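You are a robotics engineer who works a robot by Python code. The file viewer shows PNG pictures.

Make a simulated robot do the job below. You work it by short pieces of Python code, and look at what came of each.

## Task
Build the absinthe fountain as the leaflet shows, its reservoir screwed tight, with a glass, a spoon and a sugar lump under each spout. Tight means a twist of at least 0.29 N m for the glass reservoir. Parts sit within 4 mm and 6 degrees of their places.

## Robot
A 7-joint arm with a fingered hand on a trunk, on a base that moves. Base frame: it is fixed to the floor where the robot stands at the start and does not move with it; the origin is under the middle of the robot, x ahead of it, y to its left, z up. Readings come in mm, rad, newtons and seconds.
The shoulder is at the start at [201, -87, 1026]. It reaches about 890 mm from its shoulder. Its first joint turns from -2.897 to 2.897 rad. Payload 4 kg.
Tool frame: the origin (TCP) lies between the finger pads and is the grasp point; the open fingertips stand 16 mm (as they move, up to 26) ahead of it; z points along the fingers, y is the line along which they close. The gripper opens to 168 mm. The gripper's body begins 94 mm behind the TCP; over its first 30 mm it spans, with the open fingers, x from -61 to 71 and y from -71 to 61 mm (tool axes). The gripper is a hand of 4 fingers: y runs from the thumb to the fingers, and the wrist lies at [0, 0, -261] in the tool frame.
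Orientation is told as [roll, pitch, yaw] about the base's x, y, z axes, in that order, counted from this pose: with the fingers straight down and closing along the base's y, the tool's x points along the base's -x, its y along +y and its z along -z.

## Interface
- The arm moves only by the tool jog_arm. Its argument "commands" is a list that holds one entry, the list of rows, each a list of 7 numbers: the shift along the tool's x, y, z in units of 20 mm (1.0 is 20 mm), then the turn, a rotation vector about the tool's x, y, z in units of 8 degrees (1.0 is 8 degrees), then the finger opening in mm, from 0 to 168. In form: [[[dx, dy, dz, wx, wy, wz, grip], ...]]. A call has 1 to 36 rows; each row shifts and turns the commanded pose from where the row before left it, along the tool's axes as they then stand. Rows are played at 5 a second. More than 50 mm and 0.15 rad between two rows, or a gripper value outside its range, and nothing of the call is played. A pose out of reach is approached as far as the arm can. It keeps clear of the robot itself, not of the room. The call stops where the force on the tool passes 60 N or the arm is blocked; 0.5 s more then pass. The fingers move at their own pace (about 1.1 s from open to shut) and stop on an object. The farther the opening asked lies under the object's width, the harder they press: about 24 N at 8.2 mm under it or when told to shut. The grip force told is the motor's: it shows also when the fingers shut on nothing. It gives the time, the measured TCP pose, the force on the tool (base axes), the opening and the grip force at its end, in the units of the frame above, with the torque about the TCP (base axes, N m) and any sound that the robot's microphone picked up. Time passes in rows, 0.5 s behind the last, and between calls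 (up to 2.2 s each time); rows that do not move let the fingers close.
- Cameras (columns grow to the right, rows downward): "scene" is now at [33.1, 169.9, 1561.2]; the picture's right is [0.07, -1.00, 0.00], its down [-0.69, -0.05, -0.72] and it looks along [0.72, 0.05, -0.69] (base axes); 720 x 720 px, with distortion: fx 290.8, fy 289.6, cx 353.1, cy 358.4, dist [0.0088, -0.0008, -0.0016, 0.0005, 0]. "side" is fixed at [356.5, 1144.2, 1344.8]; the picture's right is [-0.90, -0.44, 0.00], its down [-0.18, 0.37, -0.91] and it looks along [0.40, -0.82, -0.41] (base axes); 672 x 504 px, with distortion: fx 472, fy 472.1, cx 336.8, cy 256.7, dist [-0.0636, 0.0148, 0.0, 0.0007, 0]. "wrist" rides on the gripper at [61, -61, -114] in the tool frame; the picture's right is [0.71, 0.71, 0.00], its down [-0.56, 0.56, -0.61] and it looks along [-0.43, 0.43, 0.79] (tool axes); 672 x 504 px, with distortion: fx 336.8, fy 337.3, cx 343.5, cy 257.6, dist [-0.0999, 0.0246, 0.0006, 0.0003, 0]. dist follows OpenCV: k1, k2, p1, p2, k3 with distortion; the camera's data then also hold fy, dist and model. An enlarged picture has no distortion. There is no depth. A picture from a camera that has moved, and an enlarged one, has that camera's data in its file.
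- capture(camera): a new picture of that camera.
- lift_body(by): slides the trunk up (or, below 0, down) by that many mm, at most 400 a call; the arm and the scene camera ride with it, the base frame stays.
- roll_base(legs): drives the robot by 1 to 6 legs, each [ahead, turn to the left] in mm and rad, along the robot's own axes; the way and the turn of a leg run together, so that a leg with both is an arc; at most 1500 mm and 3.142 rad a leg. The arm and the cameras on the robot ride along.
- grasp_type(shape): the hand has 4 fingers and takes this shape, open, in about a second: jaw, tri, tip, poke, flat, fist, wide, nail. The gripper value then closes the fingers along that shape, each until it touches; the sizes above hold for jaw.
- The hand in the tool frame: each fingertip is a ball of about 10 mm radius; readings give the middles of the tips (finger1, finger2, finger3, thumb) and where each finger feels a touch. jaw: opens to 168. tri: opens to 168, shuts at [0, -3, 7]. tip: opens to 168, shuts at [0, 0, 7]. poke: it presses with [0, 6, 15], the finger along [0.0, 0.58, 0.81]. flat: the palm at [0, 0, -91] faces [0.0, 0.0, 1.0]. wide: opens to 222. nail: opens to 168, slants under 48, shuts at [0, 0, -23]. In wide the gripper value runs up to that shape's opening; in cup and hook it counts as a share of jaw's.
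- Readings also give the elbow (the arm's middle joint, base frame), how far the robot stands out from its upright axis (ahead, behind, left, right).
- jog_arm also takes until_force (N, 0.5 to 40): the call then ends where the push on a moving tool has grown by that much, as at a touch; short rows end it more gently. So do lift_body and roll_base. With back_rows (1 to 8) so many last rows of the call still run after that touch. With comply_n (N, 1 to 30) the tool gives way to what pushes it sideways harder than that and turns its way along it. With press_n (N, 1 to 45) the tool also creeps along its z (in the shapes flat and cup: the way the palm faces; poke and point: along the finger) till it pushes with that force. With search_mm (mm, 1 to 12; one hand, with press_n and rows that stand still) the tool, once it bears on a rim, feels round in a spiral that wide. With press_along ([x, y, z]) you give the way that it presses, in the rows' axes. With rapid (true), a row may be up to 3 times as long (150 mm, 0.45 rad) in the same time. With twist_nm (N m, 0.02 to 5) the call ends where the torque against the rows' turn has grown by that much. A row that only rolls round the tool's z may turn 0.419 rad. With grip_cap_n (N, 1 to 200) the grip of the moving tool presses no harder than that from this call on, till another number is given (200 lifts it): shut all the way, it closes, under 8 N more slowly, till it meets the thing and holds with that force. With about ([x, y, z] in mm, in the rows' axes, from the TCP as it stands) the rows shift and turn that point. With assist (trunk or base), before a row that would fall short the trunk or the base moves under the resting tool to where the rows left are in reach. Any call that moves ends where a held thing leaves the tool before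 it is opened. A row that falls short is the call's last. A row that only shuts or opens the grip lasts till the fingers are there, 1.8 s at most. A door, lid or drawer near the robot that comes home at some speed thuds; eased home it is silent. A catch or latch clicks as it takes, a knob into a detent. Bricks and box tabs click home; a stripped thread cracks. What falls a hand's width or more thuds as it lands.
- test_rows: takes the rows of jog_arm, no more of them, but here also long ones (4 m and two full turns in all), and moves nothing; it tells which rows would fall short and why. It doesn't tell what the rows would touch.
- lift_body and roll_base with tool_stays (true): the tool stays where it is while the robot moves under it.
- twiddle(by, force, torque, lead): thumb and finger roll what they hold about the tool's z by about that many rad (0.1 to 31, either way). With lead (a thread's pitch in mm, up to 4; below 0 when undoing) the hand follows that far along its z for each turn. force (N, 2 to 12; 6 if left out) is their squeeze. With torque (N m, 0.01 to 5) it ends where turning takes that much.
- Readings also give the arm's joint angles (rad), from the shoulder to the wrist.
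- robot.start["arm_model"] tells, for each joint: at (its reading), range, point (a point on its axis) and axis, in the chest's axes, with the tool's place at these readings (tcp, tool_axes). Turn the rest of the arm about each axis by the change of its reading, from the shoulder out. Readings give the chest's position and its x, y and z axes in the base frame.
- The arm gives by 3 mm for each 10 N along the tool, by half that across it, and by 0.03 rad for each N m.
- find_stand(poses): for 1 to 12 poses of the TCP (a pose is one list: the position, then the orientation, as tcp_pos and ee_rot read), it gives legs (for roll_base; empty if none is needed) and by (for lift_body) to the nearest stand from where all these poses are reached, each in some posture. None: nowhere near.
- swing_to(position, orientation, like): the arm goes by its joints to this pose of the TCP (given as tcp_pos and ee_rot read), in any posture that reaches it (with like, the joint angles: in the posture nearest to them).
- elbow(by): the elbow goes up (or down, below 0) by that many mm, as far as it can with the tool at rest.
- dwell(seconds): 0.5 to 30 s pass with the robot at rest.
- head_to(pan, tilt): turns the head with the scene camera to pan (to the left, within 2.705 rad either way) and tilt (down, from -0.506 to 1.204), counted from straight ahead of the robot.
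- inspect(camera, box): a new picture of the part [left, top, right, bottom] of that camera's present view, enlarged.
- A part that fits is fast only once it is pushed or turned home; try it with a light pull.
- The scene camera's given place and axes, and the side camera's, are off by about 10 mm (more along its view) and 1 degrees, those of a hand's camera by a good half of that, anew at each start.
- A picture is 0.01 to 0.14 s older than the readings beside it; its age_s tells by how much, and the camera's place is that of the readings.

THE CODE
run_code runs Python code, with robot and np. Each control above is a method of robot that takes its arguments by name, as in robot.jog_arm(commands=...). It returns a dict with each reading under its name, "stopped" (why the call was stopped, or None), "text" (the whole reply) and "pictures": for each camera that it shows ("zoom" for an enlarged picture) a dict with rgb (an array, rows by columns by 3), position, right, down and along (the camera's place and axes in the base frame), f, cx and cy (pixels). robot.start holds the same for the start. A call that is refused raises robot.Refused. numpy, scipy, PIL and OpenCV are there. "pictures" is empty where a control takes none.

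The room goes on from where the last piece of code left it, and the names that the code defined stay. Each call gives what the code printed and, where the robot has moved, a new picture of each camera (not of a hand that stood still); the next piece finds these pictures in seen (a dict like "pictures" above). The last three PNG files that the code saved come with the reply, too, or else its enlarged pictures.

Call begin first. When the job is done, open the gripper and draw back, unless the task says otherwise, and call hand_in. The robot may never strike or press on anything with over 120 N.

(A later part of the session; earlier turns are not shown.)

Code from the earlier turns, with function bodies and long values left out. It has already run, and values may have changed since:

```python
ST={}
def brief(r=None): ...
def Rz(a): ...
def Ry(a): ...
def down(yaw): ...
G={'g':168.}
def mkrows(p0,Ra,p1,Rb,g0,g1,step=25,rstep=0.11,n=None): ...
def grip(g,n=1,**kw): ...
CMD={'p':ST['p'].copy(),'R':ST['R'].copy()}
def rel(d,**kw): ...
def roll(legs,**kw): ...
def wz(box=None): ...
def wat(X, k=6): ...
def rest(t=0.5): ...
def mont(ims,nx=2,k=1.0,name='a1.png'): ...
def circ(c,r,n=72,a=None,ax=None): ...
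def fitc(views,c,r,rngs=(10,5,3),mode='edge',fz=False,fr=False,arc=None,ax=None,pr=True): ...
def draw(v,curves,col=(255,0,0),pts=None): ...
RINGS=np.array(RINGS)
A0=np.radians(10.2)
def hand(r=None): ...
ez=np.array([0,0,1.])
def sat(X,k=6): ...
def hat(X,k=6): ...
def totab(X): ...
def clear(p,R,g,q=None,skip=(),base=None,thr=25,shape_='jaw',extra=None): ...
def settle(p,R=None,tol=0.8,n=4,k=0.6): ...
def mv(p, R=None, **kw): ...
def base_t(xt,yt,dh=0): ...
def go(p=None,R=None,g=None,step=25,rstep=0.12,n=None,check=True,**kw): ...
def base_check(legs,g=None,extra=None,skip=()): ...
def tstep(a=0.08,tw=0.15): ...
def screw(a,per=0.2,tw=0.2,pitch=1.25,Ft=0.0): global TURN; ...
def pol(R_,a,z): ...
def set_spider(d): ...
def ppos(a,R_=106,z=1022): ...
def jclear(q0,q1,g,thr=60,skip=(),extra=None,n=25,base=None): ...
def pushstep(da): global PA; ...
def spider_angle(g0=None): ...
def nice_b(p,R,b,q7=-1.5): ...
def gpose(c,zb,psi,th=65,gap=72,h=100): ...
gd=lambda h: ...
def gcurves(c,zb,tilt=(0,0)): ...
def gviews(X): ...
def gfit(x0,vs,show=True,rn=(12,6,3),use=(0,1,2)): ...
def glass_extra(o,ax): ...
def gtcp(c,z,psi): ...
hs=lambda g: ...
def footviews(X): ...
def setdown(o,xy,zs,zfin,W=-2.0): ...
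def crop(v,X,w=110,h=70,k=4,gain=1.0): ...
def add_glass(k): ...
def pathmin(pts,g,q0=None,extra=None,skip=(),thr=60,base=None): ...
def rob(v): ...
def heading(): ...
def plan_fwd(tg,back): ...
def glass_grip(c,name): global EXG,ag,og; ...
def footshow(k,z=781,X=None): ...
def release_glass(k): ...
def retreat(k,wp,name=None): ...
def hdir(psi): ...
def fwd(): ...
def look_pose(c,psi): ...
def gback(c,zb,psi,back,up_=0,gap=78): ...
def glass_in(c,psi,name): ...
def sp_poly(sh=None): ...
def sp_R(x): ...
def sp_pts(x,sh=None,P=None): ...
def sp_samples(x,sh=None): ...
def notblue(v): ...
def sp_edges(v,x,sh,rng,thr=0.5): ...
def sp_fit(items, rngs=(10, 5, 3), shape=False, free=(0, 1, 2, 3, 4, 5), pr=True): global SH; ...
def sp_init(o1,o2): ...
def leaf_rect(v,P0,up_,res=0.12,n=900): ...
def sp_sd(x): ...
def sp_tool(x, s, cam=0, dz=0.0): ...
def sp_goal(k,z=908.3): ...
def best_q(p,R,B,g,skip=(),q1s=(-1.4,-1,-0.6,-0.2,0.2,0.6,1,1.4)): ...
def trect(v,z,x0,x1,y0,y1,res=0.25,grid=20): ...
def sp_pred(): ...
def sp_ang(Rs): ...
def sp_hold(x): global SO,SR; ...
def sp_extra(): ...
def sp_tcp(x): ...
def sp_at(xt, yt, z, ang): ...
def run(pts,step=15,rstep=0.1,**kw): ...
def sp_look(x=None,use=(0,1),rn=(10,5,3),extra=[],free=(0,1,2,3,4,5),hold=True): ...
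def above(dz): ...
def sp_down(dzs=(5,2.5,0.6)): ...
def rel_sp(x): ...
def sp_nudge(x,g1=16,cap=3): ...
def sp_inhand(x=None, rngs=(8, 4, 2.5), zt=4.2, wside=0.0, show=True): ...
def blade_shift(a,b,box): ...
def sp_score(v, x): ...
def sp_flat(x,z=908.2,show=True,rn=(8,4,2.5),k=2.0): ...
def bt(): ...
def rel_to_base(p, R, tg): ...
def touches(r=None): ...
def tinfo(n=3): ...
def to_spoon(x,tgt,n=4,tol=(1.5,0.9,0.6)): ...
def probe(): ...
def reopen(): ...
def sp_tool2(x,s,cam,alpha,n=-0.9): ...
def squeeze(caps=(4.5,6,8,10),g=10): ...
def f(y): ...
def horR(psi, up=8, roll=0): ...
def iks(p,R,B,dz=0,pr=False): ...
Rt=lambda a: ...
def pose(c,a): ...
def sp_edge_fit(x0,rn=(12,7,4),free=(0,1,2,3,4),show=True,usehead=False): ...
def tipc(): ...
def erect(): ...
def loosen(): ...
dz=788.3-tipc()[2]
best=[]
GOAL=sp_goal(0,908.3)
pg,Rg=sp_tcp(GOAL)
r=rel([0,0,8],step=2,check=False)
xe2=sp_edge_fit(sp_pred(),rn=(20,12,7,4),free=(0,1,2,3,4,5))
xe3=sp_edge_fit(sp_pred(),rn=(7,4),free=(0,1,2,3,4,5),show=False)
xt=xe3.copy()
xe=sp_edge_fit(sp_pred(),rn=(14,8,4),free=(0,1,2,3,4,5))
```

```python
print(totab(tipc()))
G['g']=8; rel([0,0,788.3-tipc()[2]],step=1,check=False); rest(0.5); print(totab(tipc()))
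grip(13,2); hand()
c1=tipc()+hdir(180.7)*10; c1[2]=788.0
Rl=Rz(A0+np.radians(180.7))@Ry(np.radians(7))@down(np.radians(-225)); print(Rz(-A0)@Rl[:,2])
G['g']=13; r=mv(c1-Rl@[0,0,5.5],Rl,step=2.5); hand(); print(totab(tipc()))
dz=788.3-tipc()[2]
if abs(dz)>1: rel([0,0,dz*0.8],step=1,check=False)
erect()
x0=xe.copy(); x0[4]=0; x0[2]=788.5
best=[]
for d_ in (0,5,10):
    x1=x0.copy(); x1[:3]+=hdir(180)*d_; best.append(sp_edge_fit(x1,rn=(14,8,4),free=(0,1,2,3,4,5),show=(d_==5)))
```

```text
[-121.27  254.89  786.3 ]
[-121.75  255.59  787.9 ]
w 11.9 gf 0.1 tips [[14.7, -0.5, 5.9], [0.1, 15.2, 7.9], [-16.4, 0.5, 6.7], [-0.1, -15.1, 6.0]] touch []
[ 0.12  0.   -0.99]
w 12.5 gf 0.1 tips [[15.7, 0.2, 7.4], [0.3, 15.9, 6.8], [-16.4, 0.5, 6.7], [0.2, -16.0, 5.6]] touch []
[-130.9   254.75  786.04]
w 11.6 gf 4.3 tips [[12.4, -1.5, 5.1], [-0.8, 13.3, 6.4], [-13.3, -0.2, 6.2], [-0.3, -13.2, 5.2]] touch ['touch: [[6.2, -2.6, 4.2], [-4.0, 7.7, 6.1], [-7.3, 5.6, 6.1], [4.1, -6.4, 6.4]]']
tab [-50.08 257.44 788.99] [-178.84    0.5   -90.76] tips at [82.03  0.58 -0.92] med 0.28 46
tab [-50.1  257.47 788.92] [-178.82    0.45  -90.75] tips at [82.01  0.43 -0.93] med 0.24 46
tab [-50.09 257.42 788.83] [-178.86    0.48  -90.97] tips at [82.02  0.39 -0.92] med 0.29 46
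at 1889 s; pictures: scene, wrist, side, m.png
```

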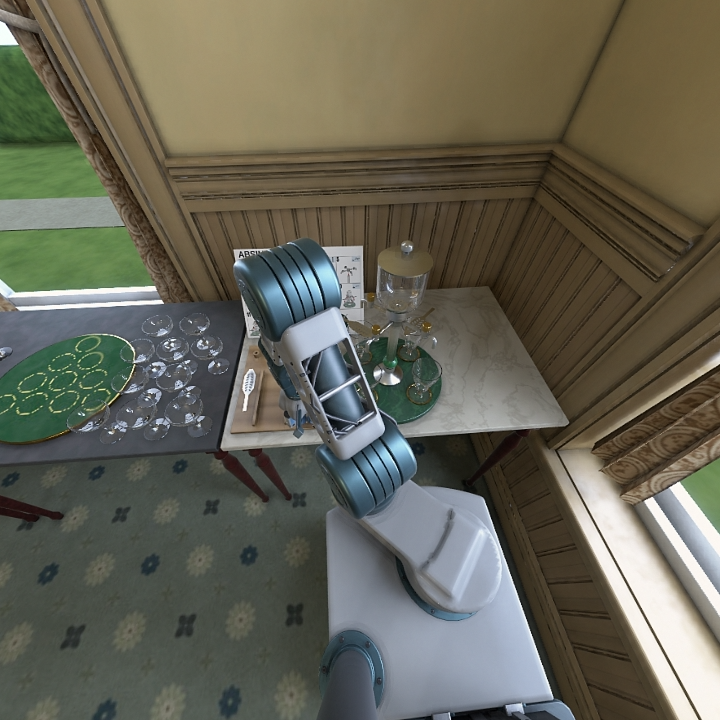

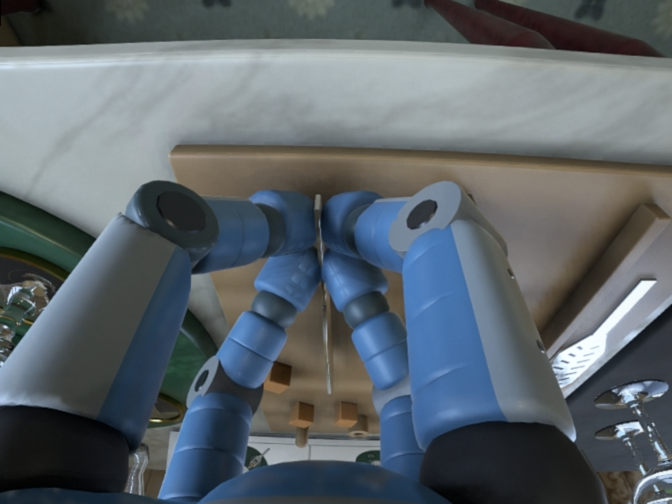

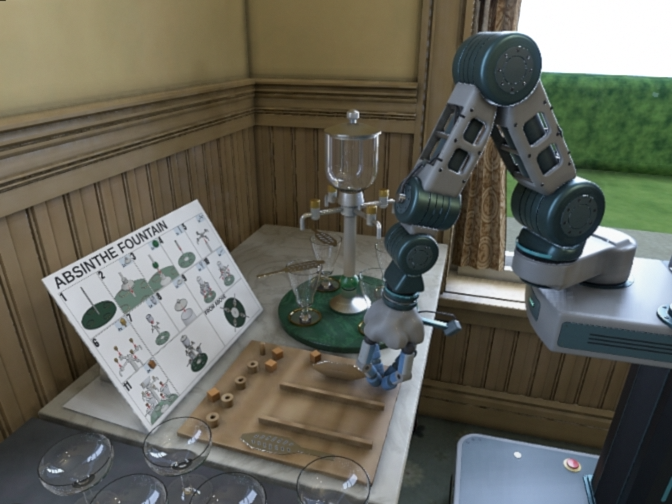

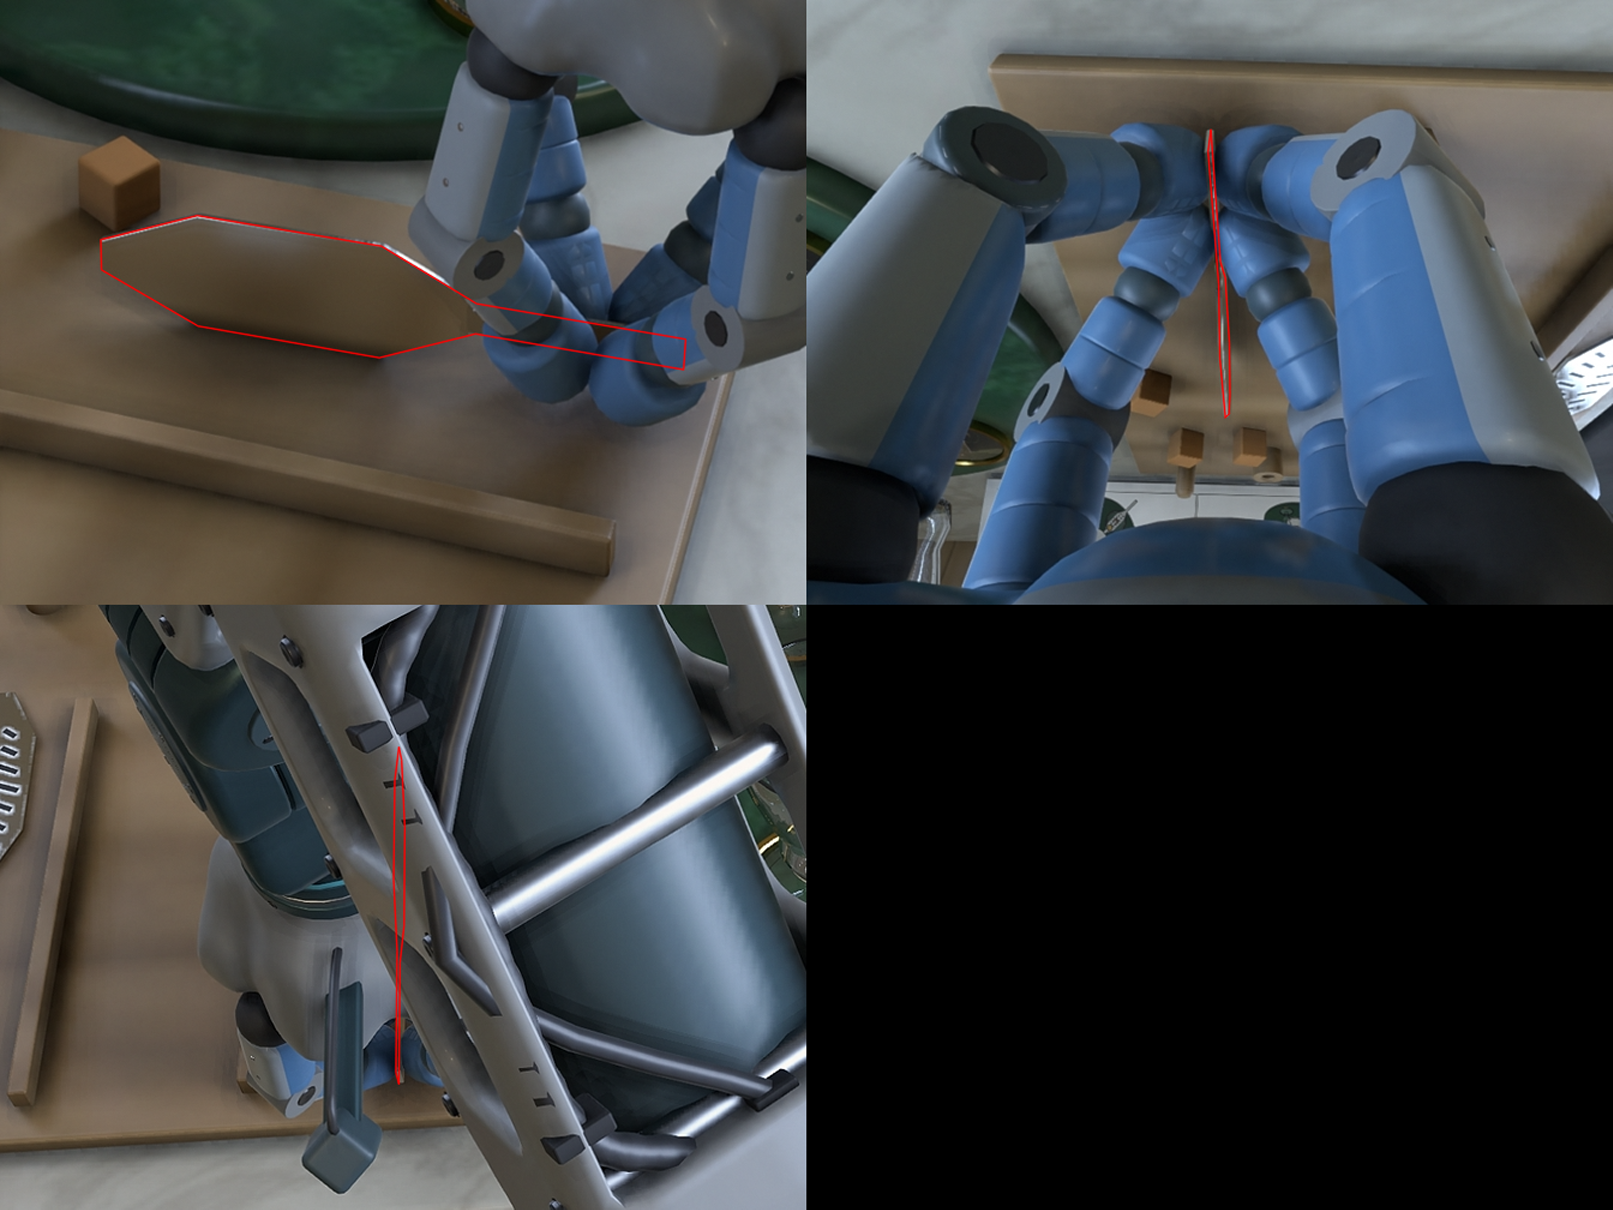

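```python
xe=best[1].copy(); sp_hold(xe)
for cap_ in (8,14,20): grip(0,3,grip_cap_n=cap_)
hand()
r=rel([0,0,10],step=2,check=False); rest(1.0); hand()
xe2=sp_edge_fit(sp_pred(),rn=(20,12,7,4),free=(0,1,2,3,4,5),show=False); sp_hold(xe2)
rel([0,0,20],step=20,check=False); rel([0,0,-15],step=15,check=False); rest(3); hand()
xe3=sp_edge_fit(sp_pred(),rn=(12,7,4),free=(0,1,2,3,4,5)); sp_hold(xe3)
pg,Rg=sp_tcp(GOAL); print(totab(pg),Rz(-A0)@Rg[:,2],Rz(-A0)@Rg@[.707,-.707,0])
for g_ in (4,20,30): print(g_,clear(pg,Rg,g_,None,thr=60))
for B in [(-750,0,0),(-750,150,0),(-800,250,0),(-700,250,0)]:
    for dz in (0,-100,-200):
        print(B,dz,iks(pg,Rg,base_t(*B),dz))
```

```text
tips middle on spoon: s 82.0 t 0.4 n -0.9
w 12.2 gf 19.9 tips [[9.7, 0.3, 4.7], [-0.2, 9.7, 4.8], [-10.7, 0.2, 4.5], [0.1, -10.9, 4.4]] touch ['touch: [[5.5, -2.5, 4.7], [-1.1, 5.5, 4.4], [-5.5, 2.7, 4.9], [3.5, -6.0, 3.7]]']
w 12.2 gf 19.8 tips [[9.7, 0.3, 4.7], [-0.2, 9.7, 4.8], [-10.7, 0.2, 4.5], [0.1, -10.9, 4.4]] touch ['touch: [[6.1, -2.2, 4.0], [-1.5, 6.4, 4.0], [-6.1, 3.2, 4.7], [3.3, -5.4, 4.1]]']
tab [-50.22 256.3  798.26] [-178.43    1.18  -90.63] tips at [82.75  0.03 -0.9 ] med 0.24 44
tips middle on spoon: s 82.8 t 0.0 n -0.9
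w 11.8 gf 19.7 tips [[9.7, 0.3, 4.7], [-0.2, 9.7, 4.8], [-10.7, 0.2, 4.5], [0.1, -10.9, 4.4]] touch ['touch: [[6.0, -2.2, 4.2], [-2.6, 5.7, 4.0], [-6.2, 3.0, 5.1], [3.5, -6.3, 3.9]]']
tab [-49.81 257.99 804.14] [-178.39    1.19  -90.58] tips at [81.64  0.39 -0.9 ] med 0.23 45
tips middle on spoon: s 81.6 t 0.4 n -0.9
[-143.56 -135.72  907.36] [ 0.8  -0.6   0.01] [-0.6  -0.8  -0.01]
4 [(21.4, 'G0', 'f1')]
20 [(17.2, 'G0', 'f1')]
30 [(14.5, 'G0', 'f1')]
(-750, 0, 0) 0 (np.float64(0.0), np.float64(-0.29), array([-1.46,  1.69,  1.32,  1.63,  1.18, -1.11, -1.21]))
(-750, 0, 0) -100 (np.float64(0.0), np.float64(-0.47), array([-1.39,  1.63,  0.91,  1.95,  1.  , -1.09, -1.4 ]))
(-750, 0, 0) -200 (np.float64(0.0), np.float64(-0.37), array([-1.21,  1.51,  0.44,  2.2 ,  0.64, -0.98, -1.79]))
(-750, 150, 0) 0 (np.float64(0.0), np.float64(-0.43), array([-0.59,  1.24,  1.19,  1.95,  0.82, -1.58, -1.53]))
(-750, 150, 0) -100 (np.float64(0.0), np.float64(-0.28), array([-0.41,  1.  ,  0.8 ,  2.29,  0.91, -1.5 , -1.44]))
(-750, 150, 0) -200 (np.float64(0.0), np.float64(-0.36), array([-1.11,  1.99,  0.6 ,  1.86, -0.37, -0.86, -2.63]))
(-800, 250, 0) 0 (np.float64(0.0), np.float64(-0.5), array([ 0.06,  0.53,  1.21,  1.89,  0.85, -1.51, -1.5 ]))
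(-800, 250, 0) -100 (np.float64(0.0), np.float64(-0.34), array([ 0.31,  0.28,  0.73,  2.22,  0.29, -1.38, -2.06]))
(-800, 250, 0) -200 (np.float64(0.0), np.float64(-0.53), array([ 1.23, -1.2 ,  0.57,  2.03,  0.94, -0.78, -1.58]))
(-700, 250, 0) 0 (np.float64(0.0), np.float64(-0.17), array([ 0.03,  0.81,  1.19,  2.12,  0.86, -1.84, -1.5 ]))
(-700, 250, 0) -100 (np.float64(0.0), np.float64(-0.17), array([ 0.12,  0.65,  0.82,  2.39,  1.03, -1.72, -1.32]))
(-700, 250, 0) -200 (np.float64(0.0), np.float64(-0.16), array([ 1.34, -1.35,  0.47,  2.4 ,  1.24, -0.87, -1.19]))
at 1898 s; pictures: scene, wrist, side, m.png
```

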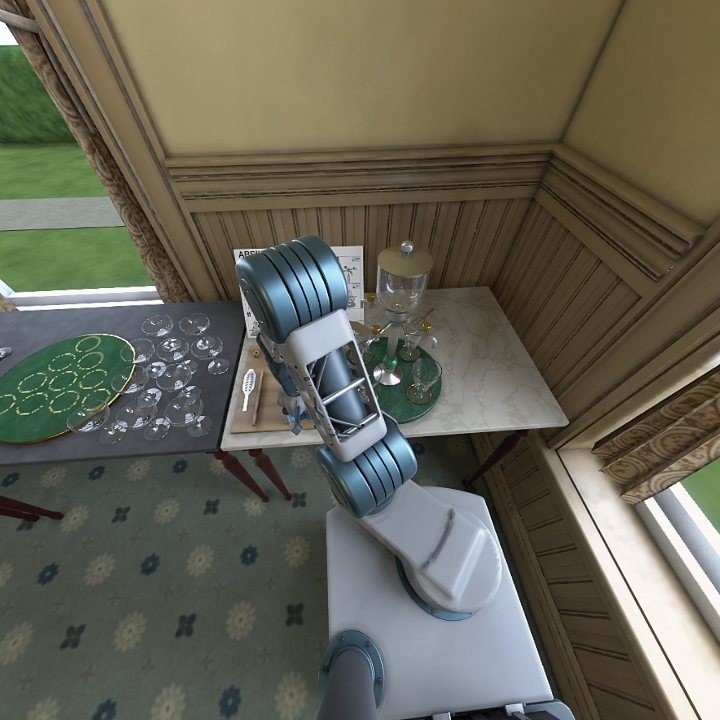

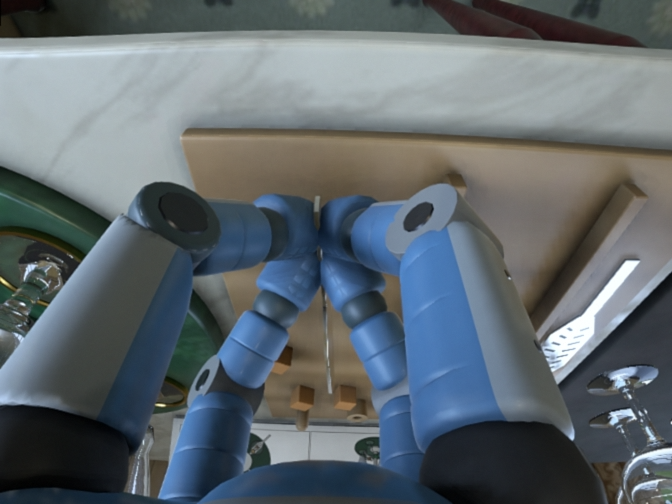

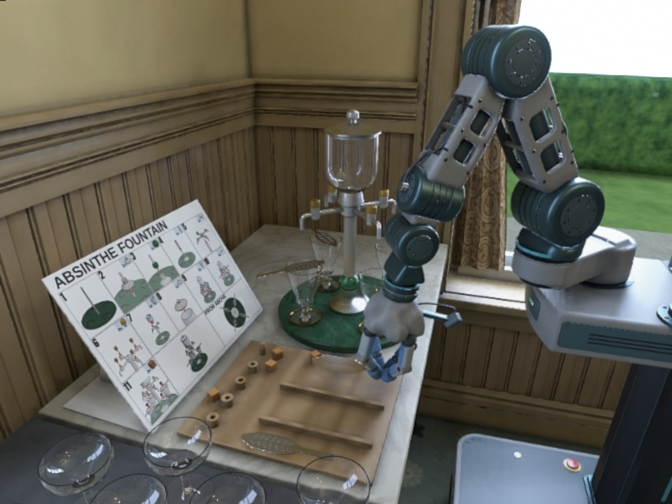

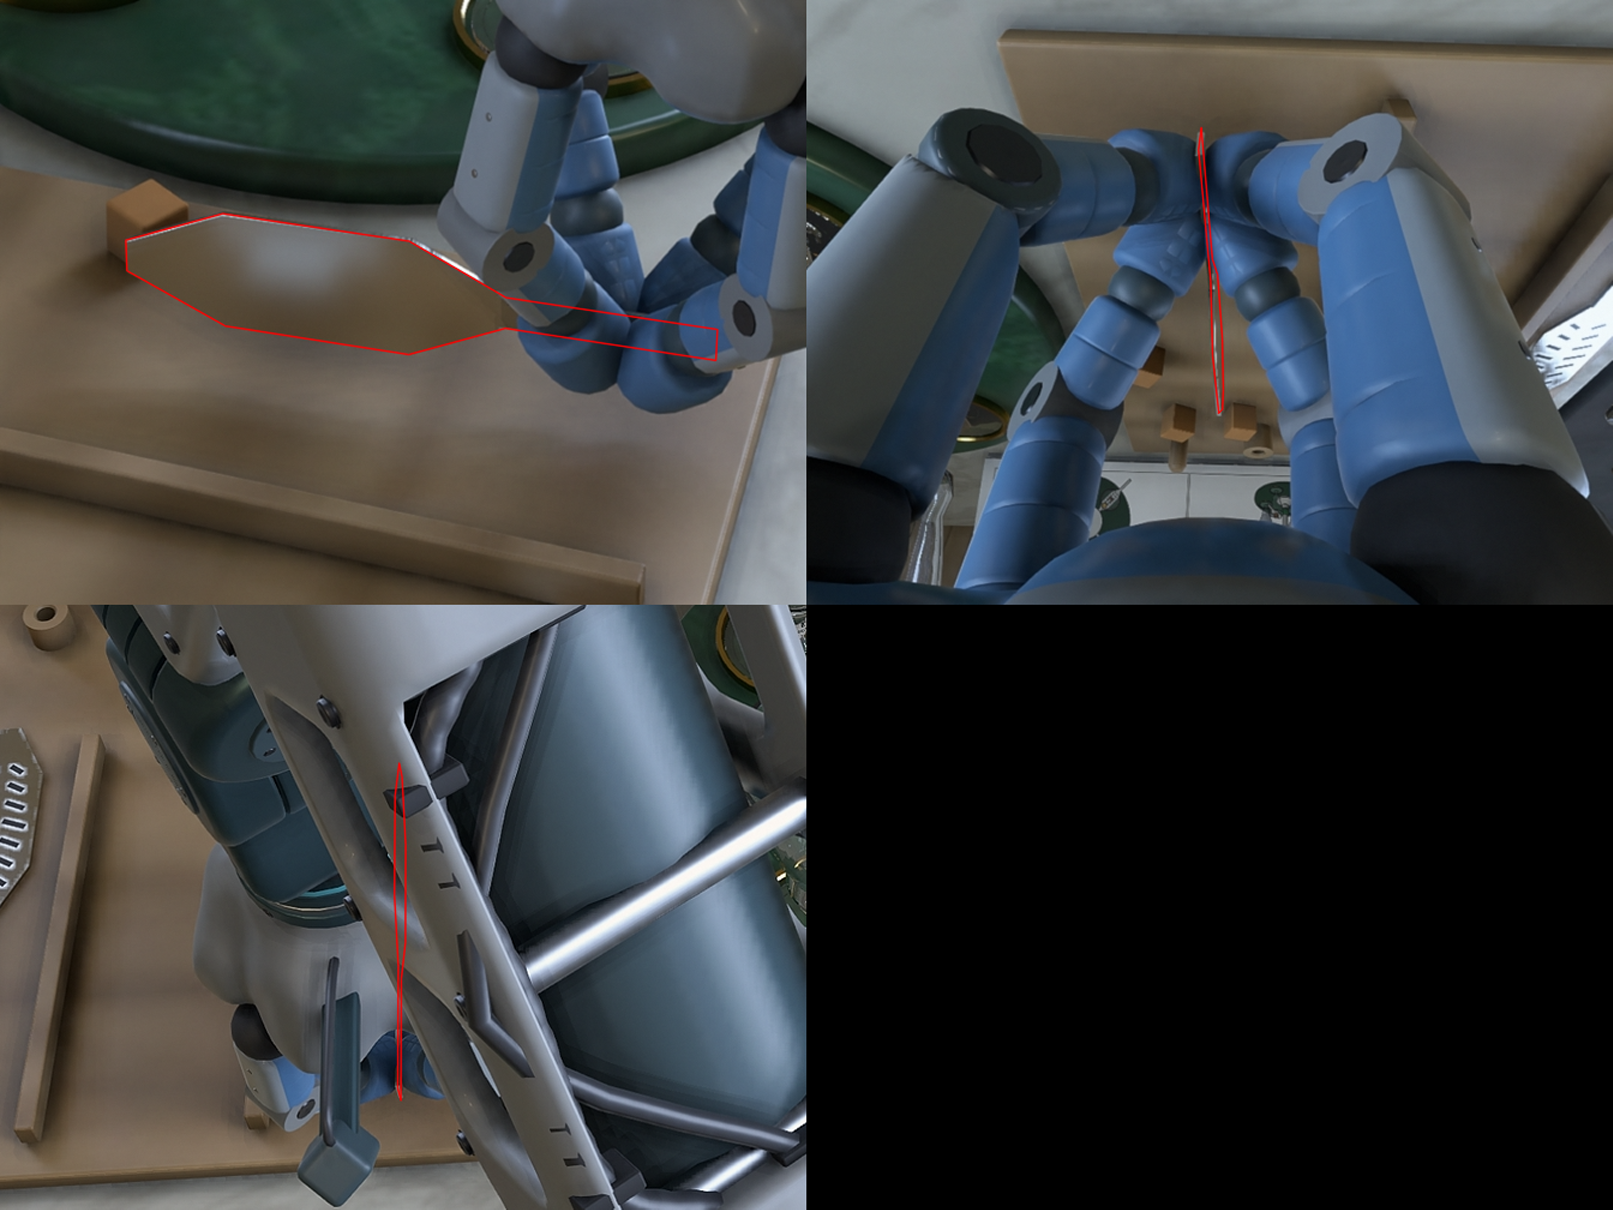

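```python
rel([0,0,110],step=12); hand()
legs=[[-340,0]]; ok=base_check(legs,g=4,extra=sp_extra())
if ok: roll(legs)
hand(); print(bt())
TG=base_t(-770,0)
pre=(pg+hdir(180)*60+ez*28,Rg)
pa,Ra=rel_to_base(*pre,TG); print(totab(pa))
def trows(way,step=20,rstep=0.1):
    rows=[]
    for (p0_,R0_),(p1_,R1_) in zip(way[:-1],way[1:]): rows+=mkrows(np.array(p0_),R0_,np.array(p1_),R1_,G['g'],G['g'],step,rstep)
    print(len(rows)); 
    if len(rows)>36:
        rows=[]
        for (p0_,R0_),(p1_,R1_) in zip(way[:-1],way[1:]): rows+=mkrows(np.array(p0_),R0_,np.array(p1_),R1_,G['g'],G['g'],45,0.145)
    r=robot.test_rows(commands=[rows]); print(r['text'][:600])
way=[(CMD['p'],CMD['R']),(pa,Ra)]
print(pathmin(way,4,extra=sp_extra(),thr=120)); trows(way)
```

```text
w 11.7 gf 20.0 tips [[9.7, 0.3, 4.7], [-0.2, 9.7, 4.8], [-10.7, 0.2, 4.5], [0.1, -10.9, 4.4]] touch ['touch: [[5.9, -1.6, 3.5], [-2.7, 5.8, 4.3], [-6.0, 3.6, 5.3], [3.0, -6.3, 3.7]]']
base ymin -276 xmin -1165 leg 190 [] end [-903.1    -6.93] 0.007
base [-129.5, 80.5, 0.195]
w 11.7 gf 19.8 tips [[9.7, 0.3, 4.7], [0.8, 10.9, 5.1], [-10.7, 0.2, 4.5], [0.1, -10.9, 4.4]] touch ['touch: [[5.1, -2.4, 3.4], [-1.5, 6.9, 4.3], [-6.2, 2.8, 4.9], [3.5, -5.0, 3.7]]']
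[-906.39   -6.6     0.  ]
[-337.73 -132.68  935.36]
([], np.float64(0.0), array([-1.49,  1.72,  1.26,  1.83,  1.47, -1.16, -0.89]))
21
every row is in reach
fingertips at the last pose, as now bent (base frame): [[452.0, 48.0, 928.0], [458.0, 61.0, 928.0], [459.0, 61.0, 943.0], [451.0, 48.0, 942.0]]
at 1902 s; pictures: scene, wrist, side
```

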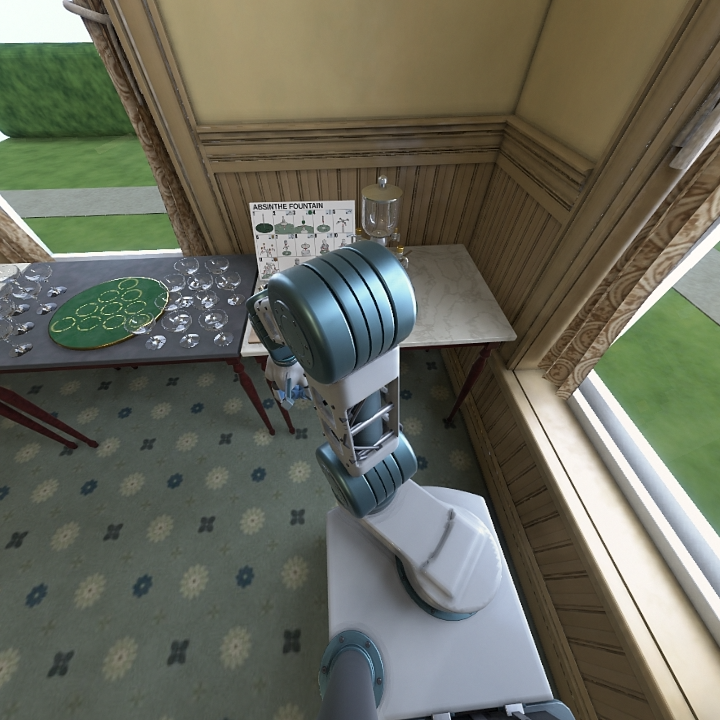

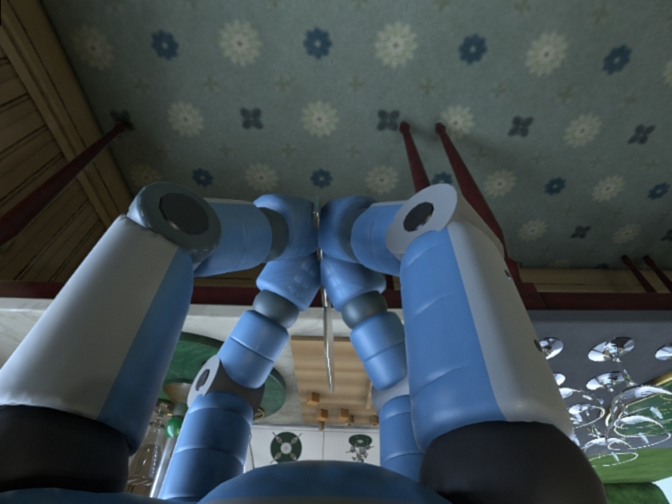

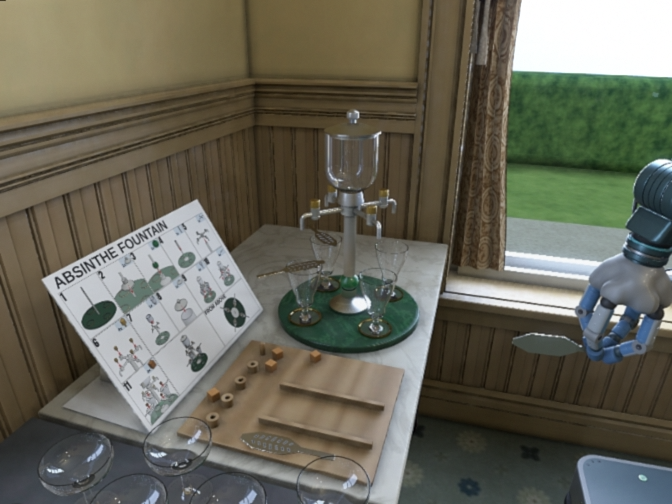

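```python
r=go(pa,Ra,step=13,rstep=0.06); brief(); hand()
x=sp_pred(); c_=x[:3]+sp_R(x)@[20,0,0]
vs=[wat(c_,1.5),sat(c_,6),hat(c_,6)]
mont([draw(vs[0],[sp_pts(x)]),draw(vs[1],[sp_pts(x)]),draw(vs[2],[sp_pts(x)])[100:604,24:]],2,1.2,'m.png')
```

```text
t 1909.8 tcp [452.4  58.6 937.5] rot [-1.581, -0.801, 1.135] F [ 0.2  0.2 -0.9] M [0.0, -0.01, 0.0] w 12.0 gf 19.9 q [-1.58, 1.82, 1.16, 1.85, 1.28, -1.15, -1.09] 
w 12.0 gf 19.9 tips [[9.7, 0.3, 4.7], [0.8, 10.9, 5.1], [-10.5, 0.2, 4.2], [0.1, -10.9, 4.4]] touch ['touch: [[5.0, -2.2, 3.7], [-2.4, 5.2, 3.9], [-5.7, 3.6, 4.4], [3.0, -6.1, 4.0]]']
at 1910 s; pictures: scene, wrist, side, m.png
```

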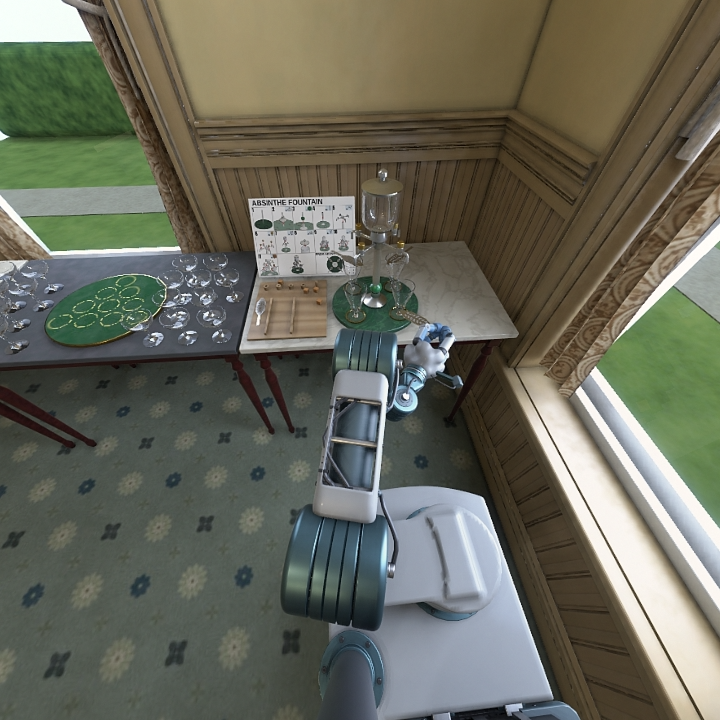

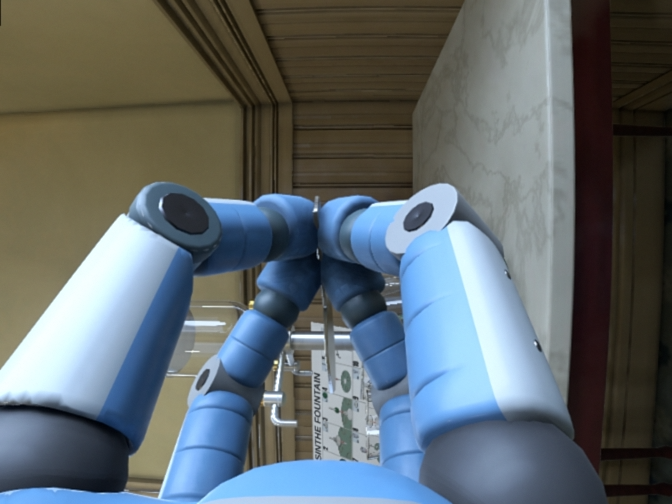

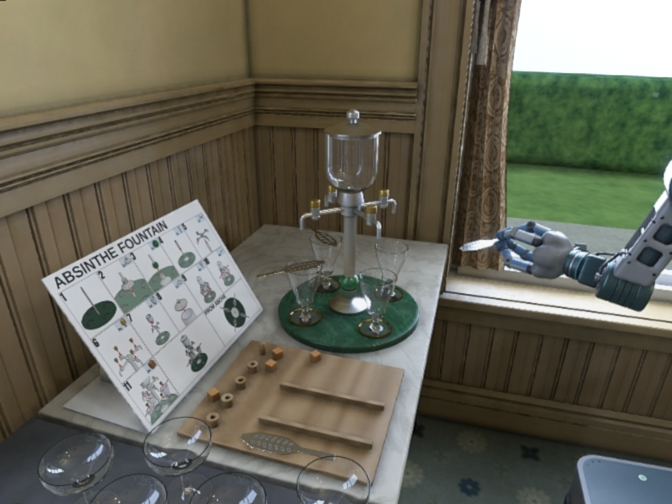

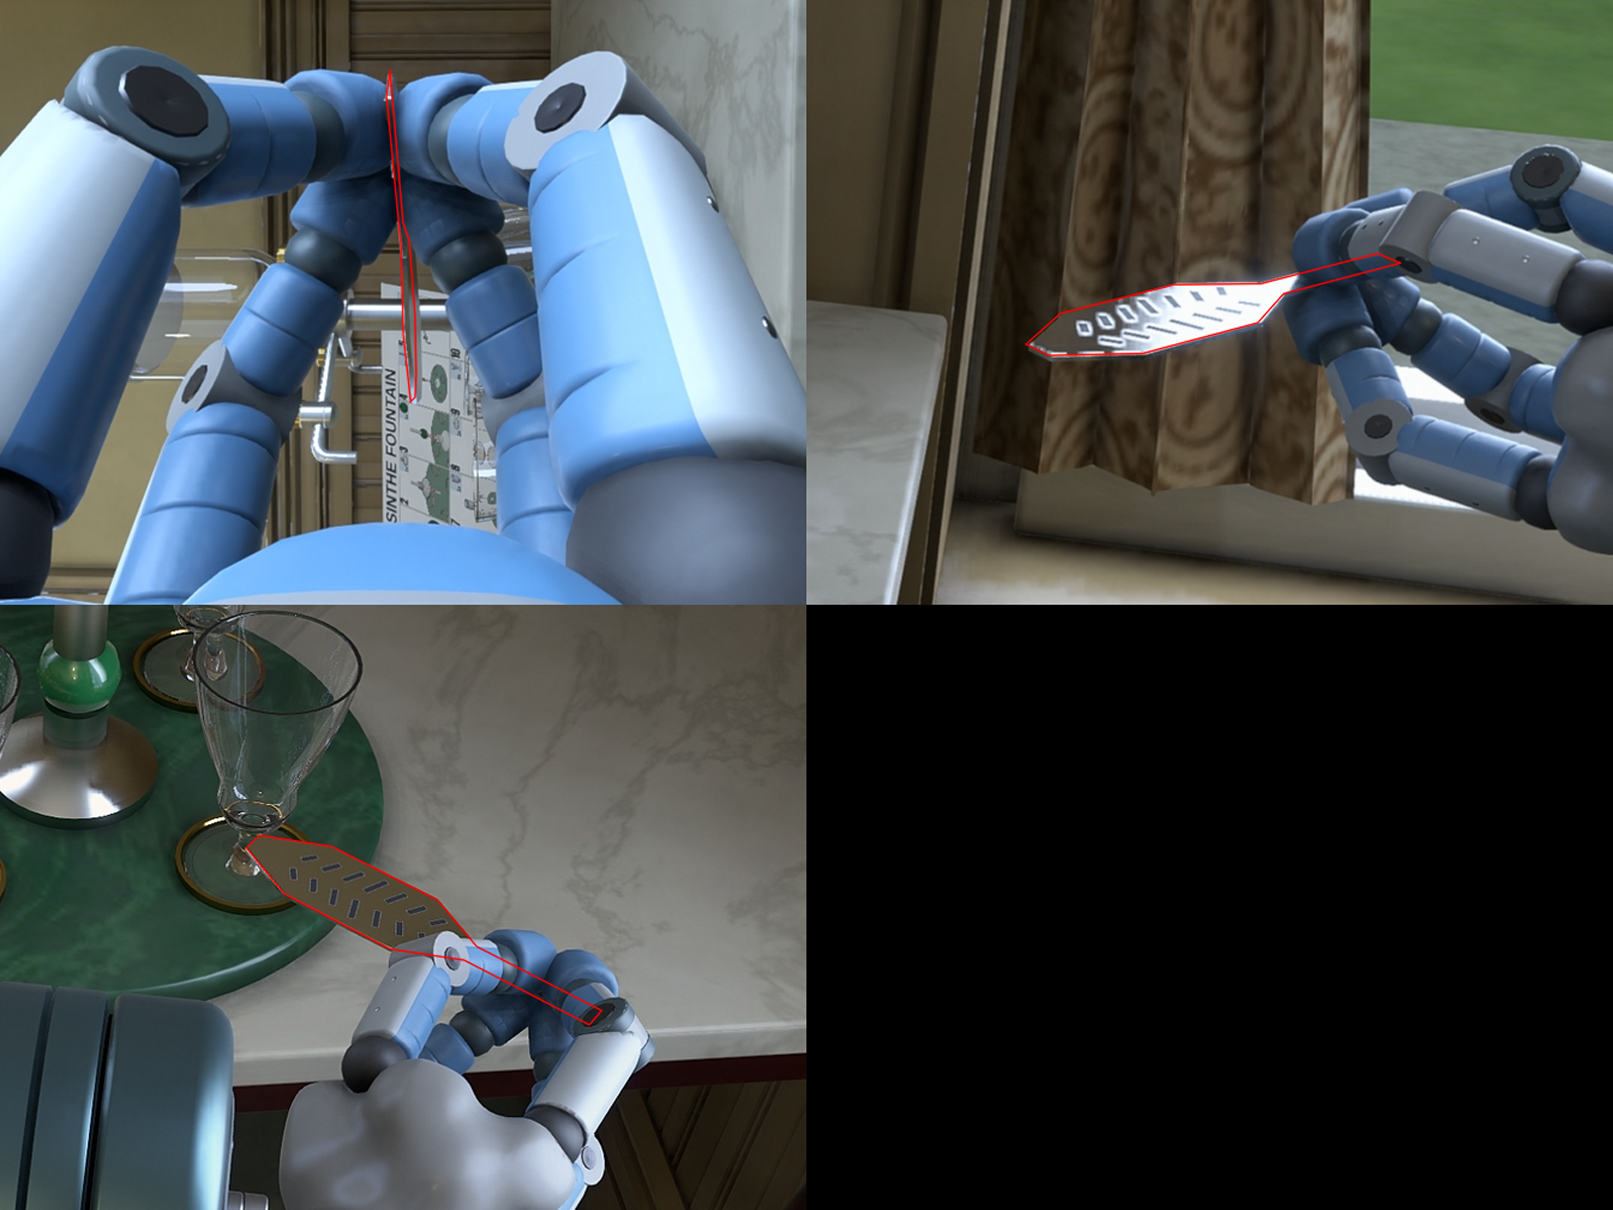

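```python
legs=[[136,0]]; ok=base_check(legs,g=4,extra=sp_extra())
if ok: roll(legs)
print(bt()); brief()
way=[(ST['p'],ST['R']),sp_tcp(above(24)),sp_tcp(above(0))]
print(pathmin(way,4,extra=sp_extra(),thr=80)); trows([(CMD['p'],CMD['R'])]+way[1:])
x=sp_pred(); xs,vs=sp_look(x=x,use=(1,2),free=(0,1,2,3),hold=False,rn=(8,4,2.5),extra=[circ(np.r_[GOAL[:2],906.3],38.8)])
```

```text
base ymin -278 xmin -1171 leg 353 [(30.4, 'G0', 'held'), (62.5, 'spider', 'held')] end [-770.1    -4.24] 0.017
base [3.3, 103.1, 0.189]
[-771.69   -7.87    0.  ]
t 1911.8 tcp [579.1  82.6 937.6] rot [-1.581, -0.801, 1.133] F [-0.2  0.3 -0.2] M [0.01, 0.0, 0.02] w 12.0 gf 19.9 q [-1.58, 1.82, 1.16, 1.85, 1.28, -1.15, -1.09] 
([(0.0, 'G0', 'held'), (48.9, 'rod', 'held'), (58.6, 'spider', 'held')], np.float64(0.0), array([-1.35,  1.56,  1.26,  1.66,  1.16, -1.08, -1.23]))
6
every row is in reach
fingertips at the last pose, as now bent (base frame): [[646.0, 80.0, 899.0], [653.0, 93.0, 899.0], [652.0, 93.0, 913.0], [646.0, 79.0, 914.0]]
spoon tab [-146.67  -74.58  938.46] yaw_t -133.0 pitch -0.2 roll -0.0
med px 1.02 83
moved [ 0.87 -0.09 -0.3 ] [0.8 0.  0. ]
at 1912 s; pictures: scene, wrist, side, m.png
```

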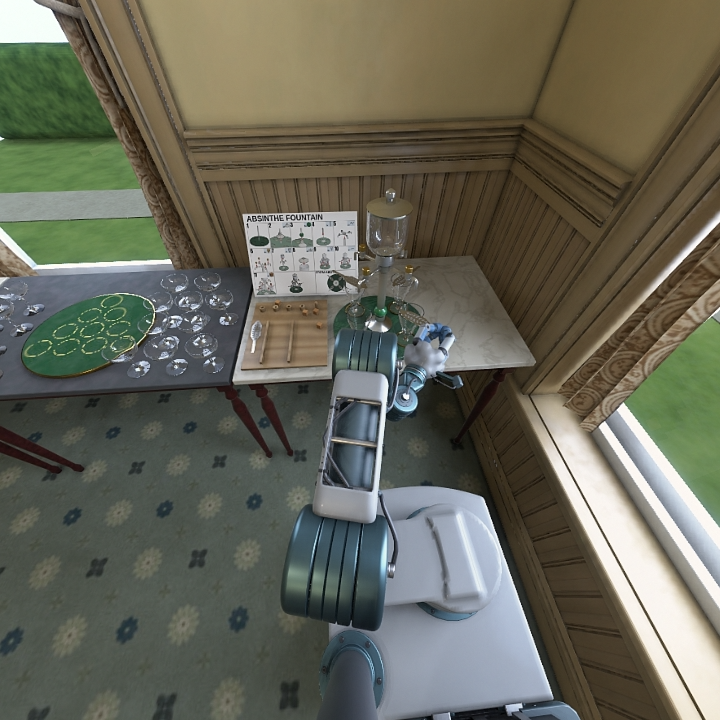

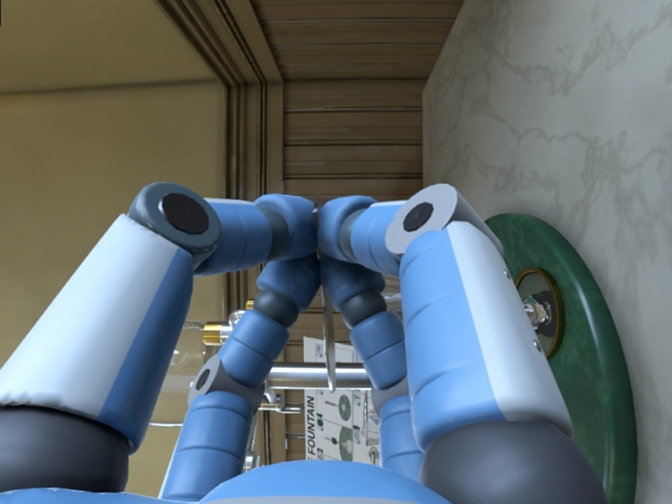

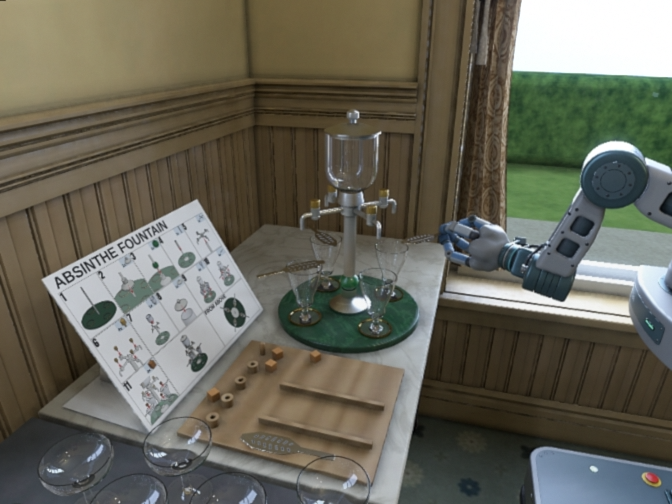

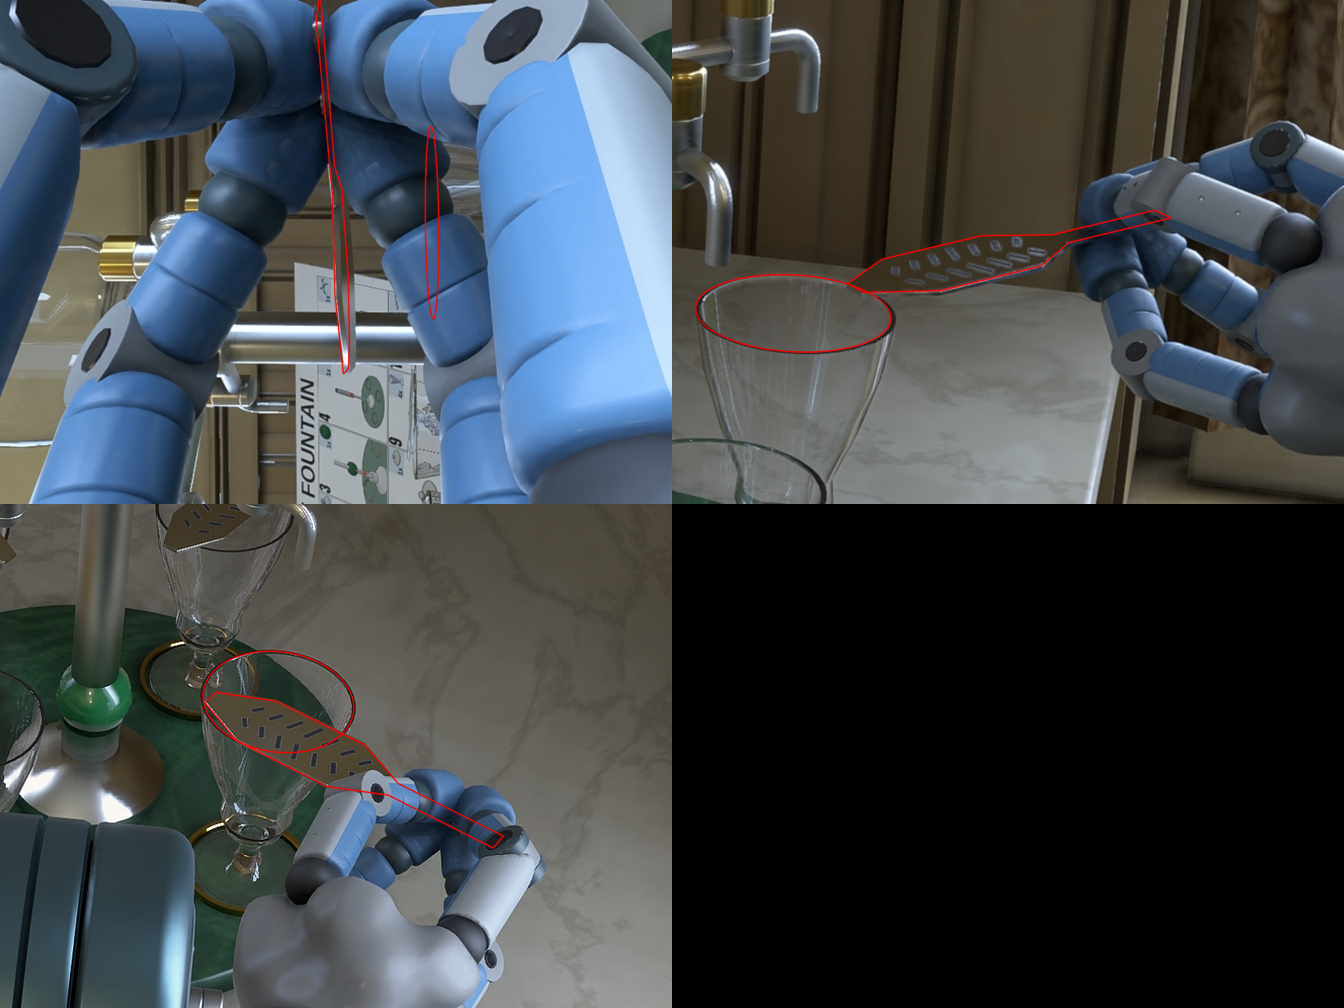

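```python
go(*sp_tcp(above(24)),step=8,until_force=5); w=sp_tcp(above(8)); go(*w,step=4,until_force=4); settle(*w,n=3); brief()
def rel_check(k,x,zfree=True,use_side=True):
    c_=sp_goal(k)[:3]; vs=[hat(c_+sp_R(x)@[15,0,-20],6),sat(c_+sp_R(x)@[15,0,0],6)]; V=vs if use_side else vs[:1]
    xf=sp_fit([(V,x)],(8,4,2.5),free=(0,1,2,3) if zfree and use_side else (0,1,3),pr=False)[0]
    rm=fitc(V,np.r_[c_[:2],906.3],38.8,rngs=(8,5,3),mode='dark',fz=not use_side,fr=True,pr=False)
    vr=hat(RINGS[k][:3],6); rg=fitc([vr],RINGS[k][:3],35.2,rngs=(10,5,3),mode='gold',fz=True,fr=True,pr=False)
    Rk=sp_R(sp_goal(k)).T
    print('spoon-nominal',(Rk@(xf[:3]-c_)).round(1),'yaw %.1f'%np.degrees(xf[3]-sp_goal(k)[3]),'| rim-nominal',(Rk@(rm[:3]-np.r_[c_[:2],906.3])).round(1),'| ring-nominal',(Rk@(rg[:3]-RINGS[k][:3])).round(1))
    mont([draw(vs[0],[sp_pts(xf),circ(rm[:3],38.8),circ(rg[:3],35.2)])[100:604,24:],draw(vs[1],[sp_pts(xf),circ(rm[:3],38.8)])],2,1.4,'m.png'); return xf,rm,rg
x=sp_pred(); print('pred',x[:3]-GOAL[:3],np.degrees(x[3:]-GOAL[3:])); xf,rm,rg=rel_check(0,x)
```

```text
settled [ 0.44  0.4  -1.04] [0.0, 0.002, -0.001]
t 1920.2 tcp [643.7  88.1 916.4] rot [-1.583, -0.799, 1.115] F [0.3 0.2 0.3] M [-0.02, -0.01, 0.01] w 12.1 gf 19.9 q [-1.34, 1.56, 1.19, 1.72, 1.13, -1.09, -1.26] 
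pred [-0.52 -0.34  9.13] [ 0.07 -0.06  0.08]
spoon-nominal [-0.5 -0.6  8.9] yaw 0.4 | rim-nominal [ 0.1 -0.5  0.1] | ring-nominal [-0.8  1.4  0. ]
at 1920 s; pictures: scene, wrist, side, m.png
```

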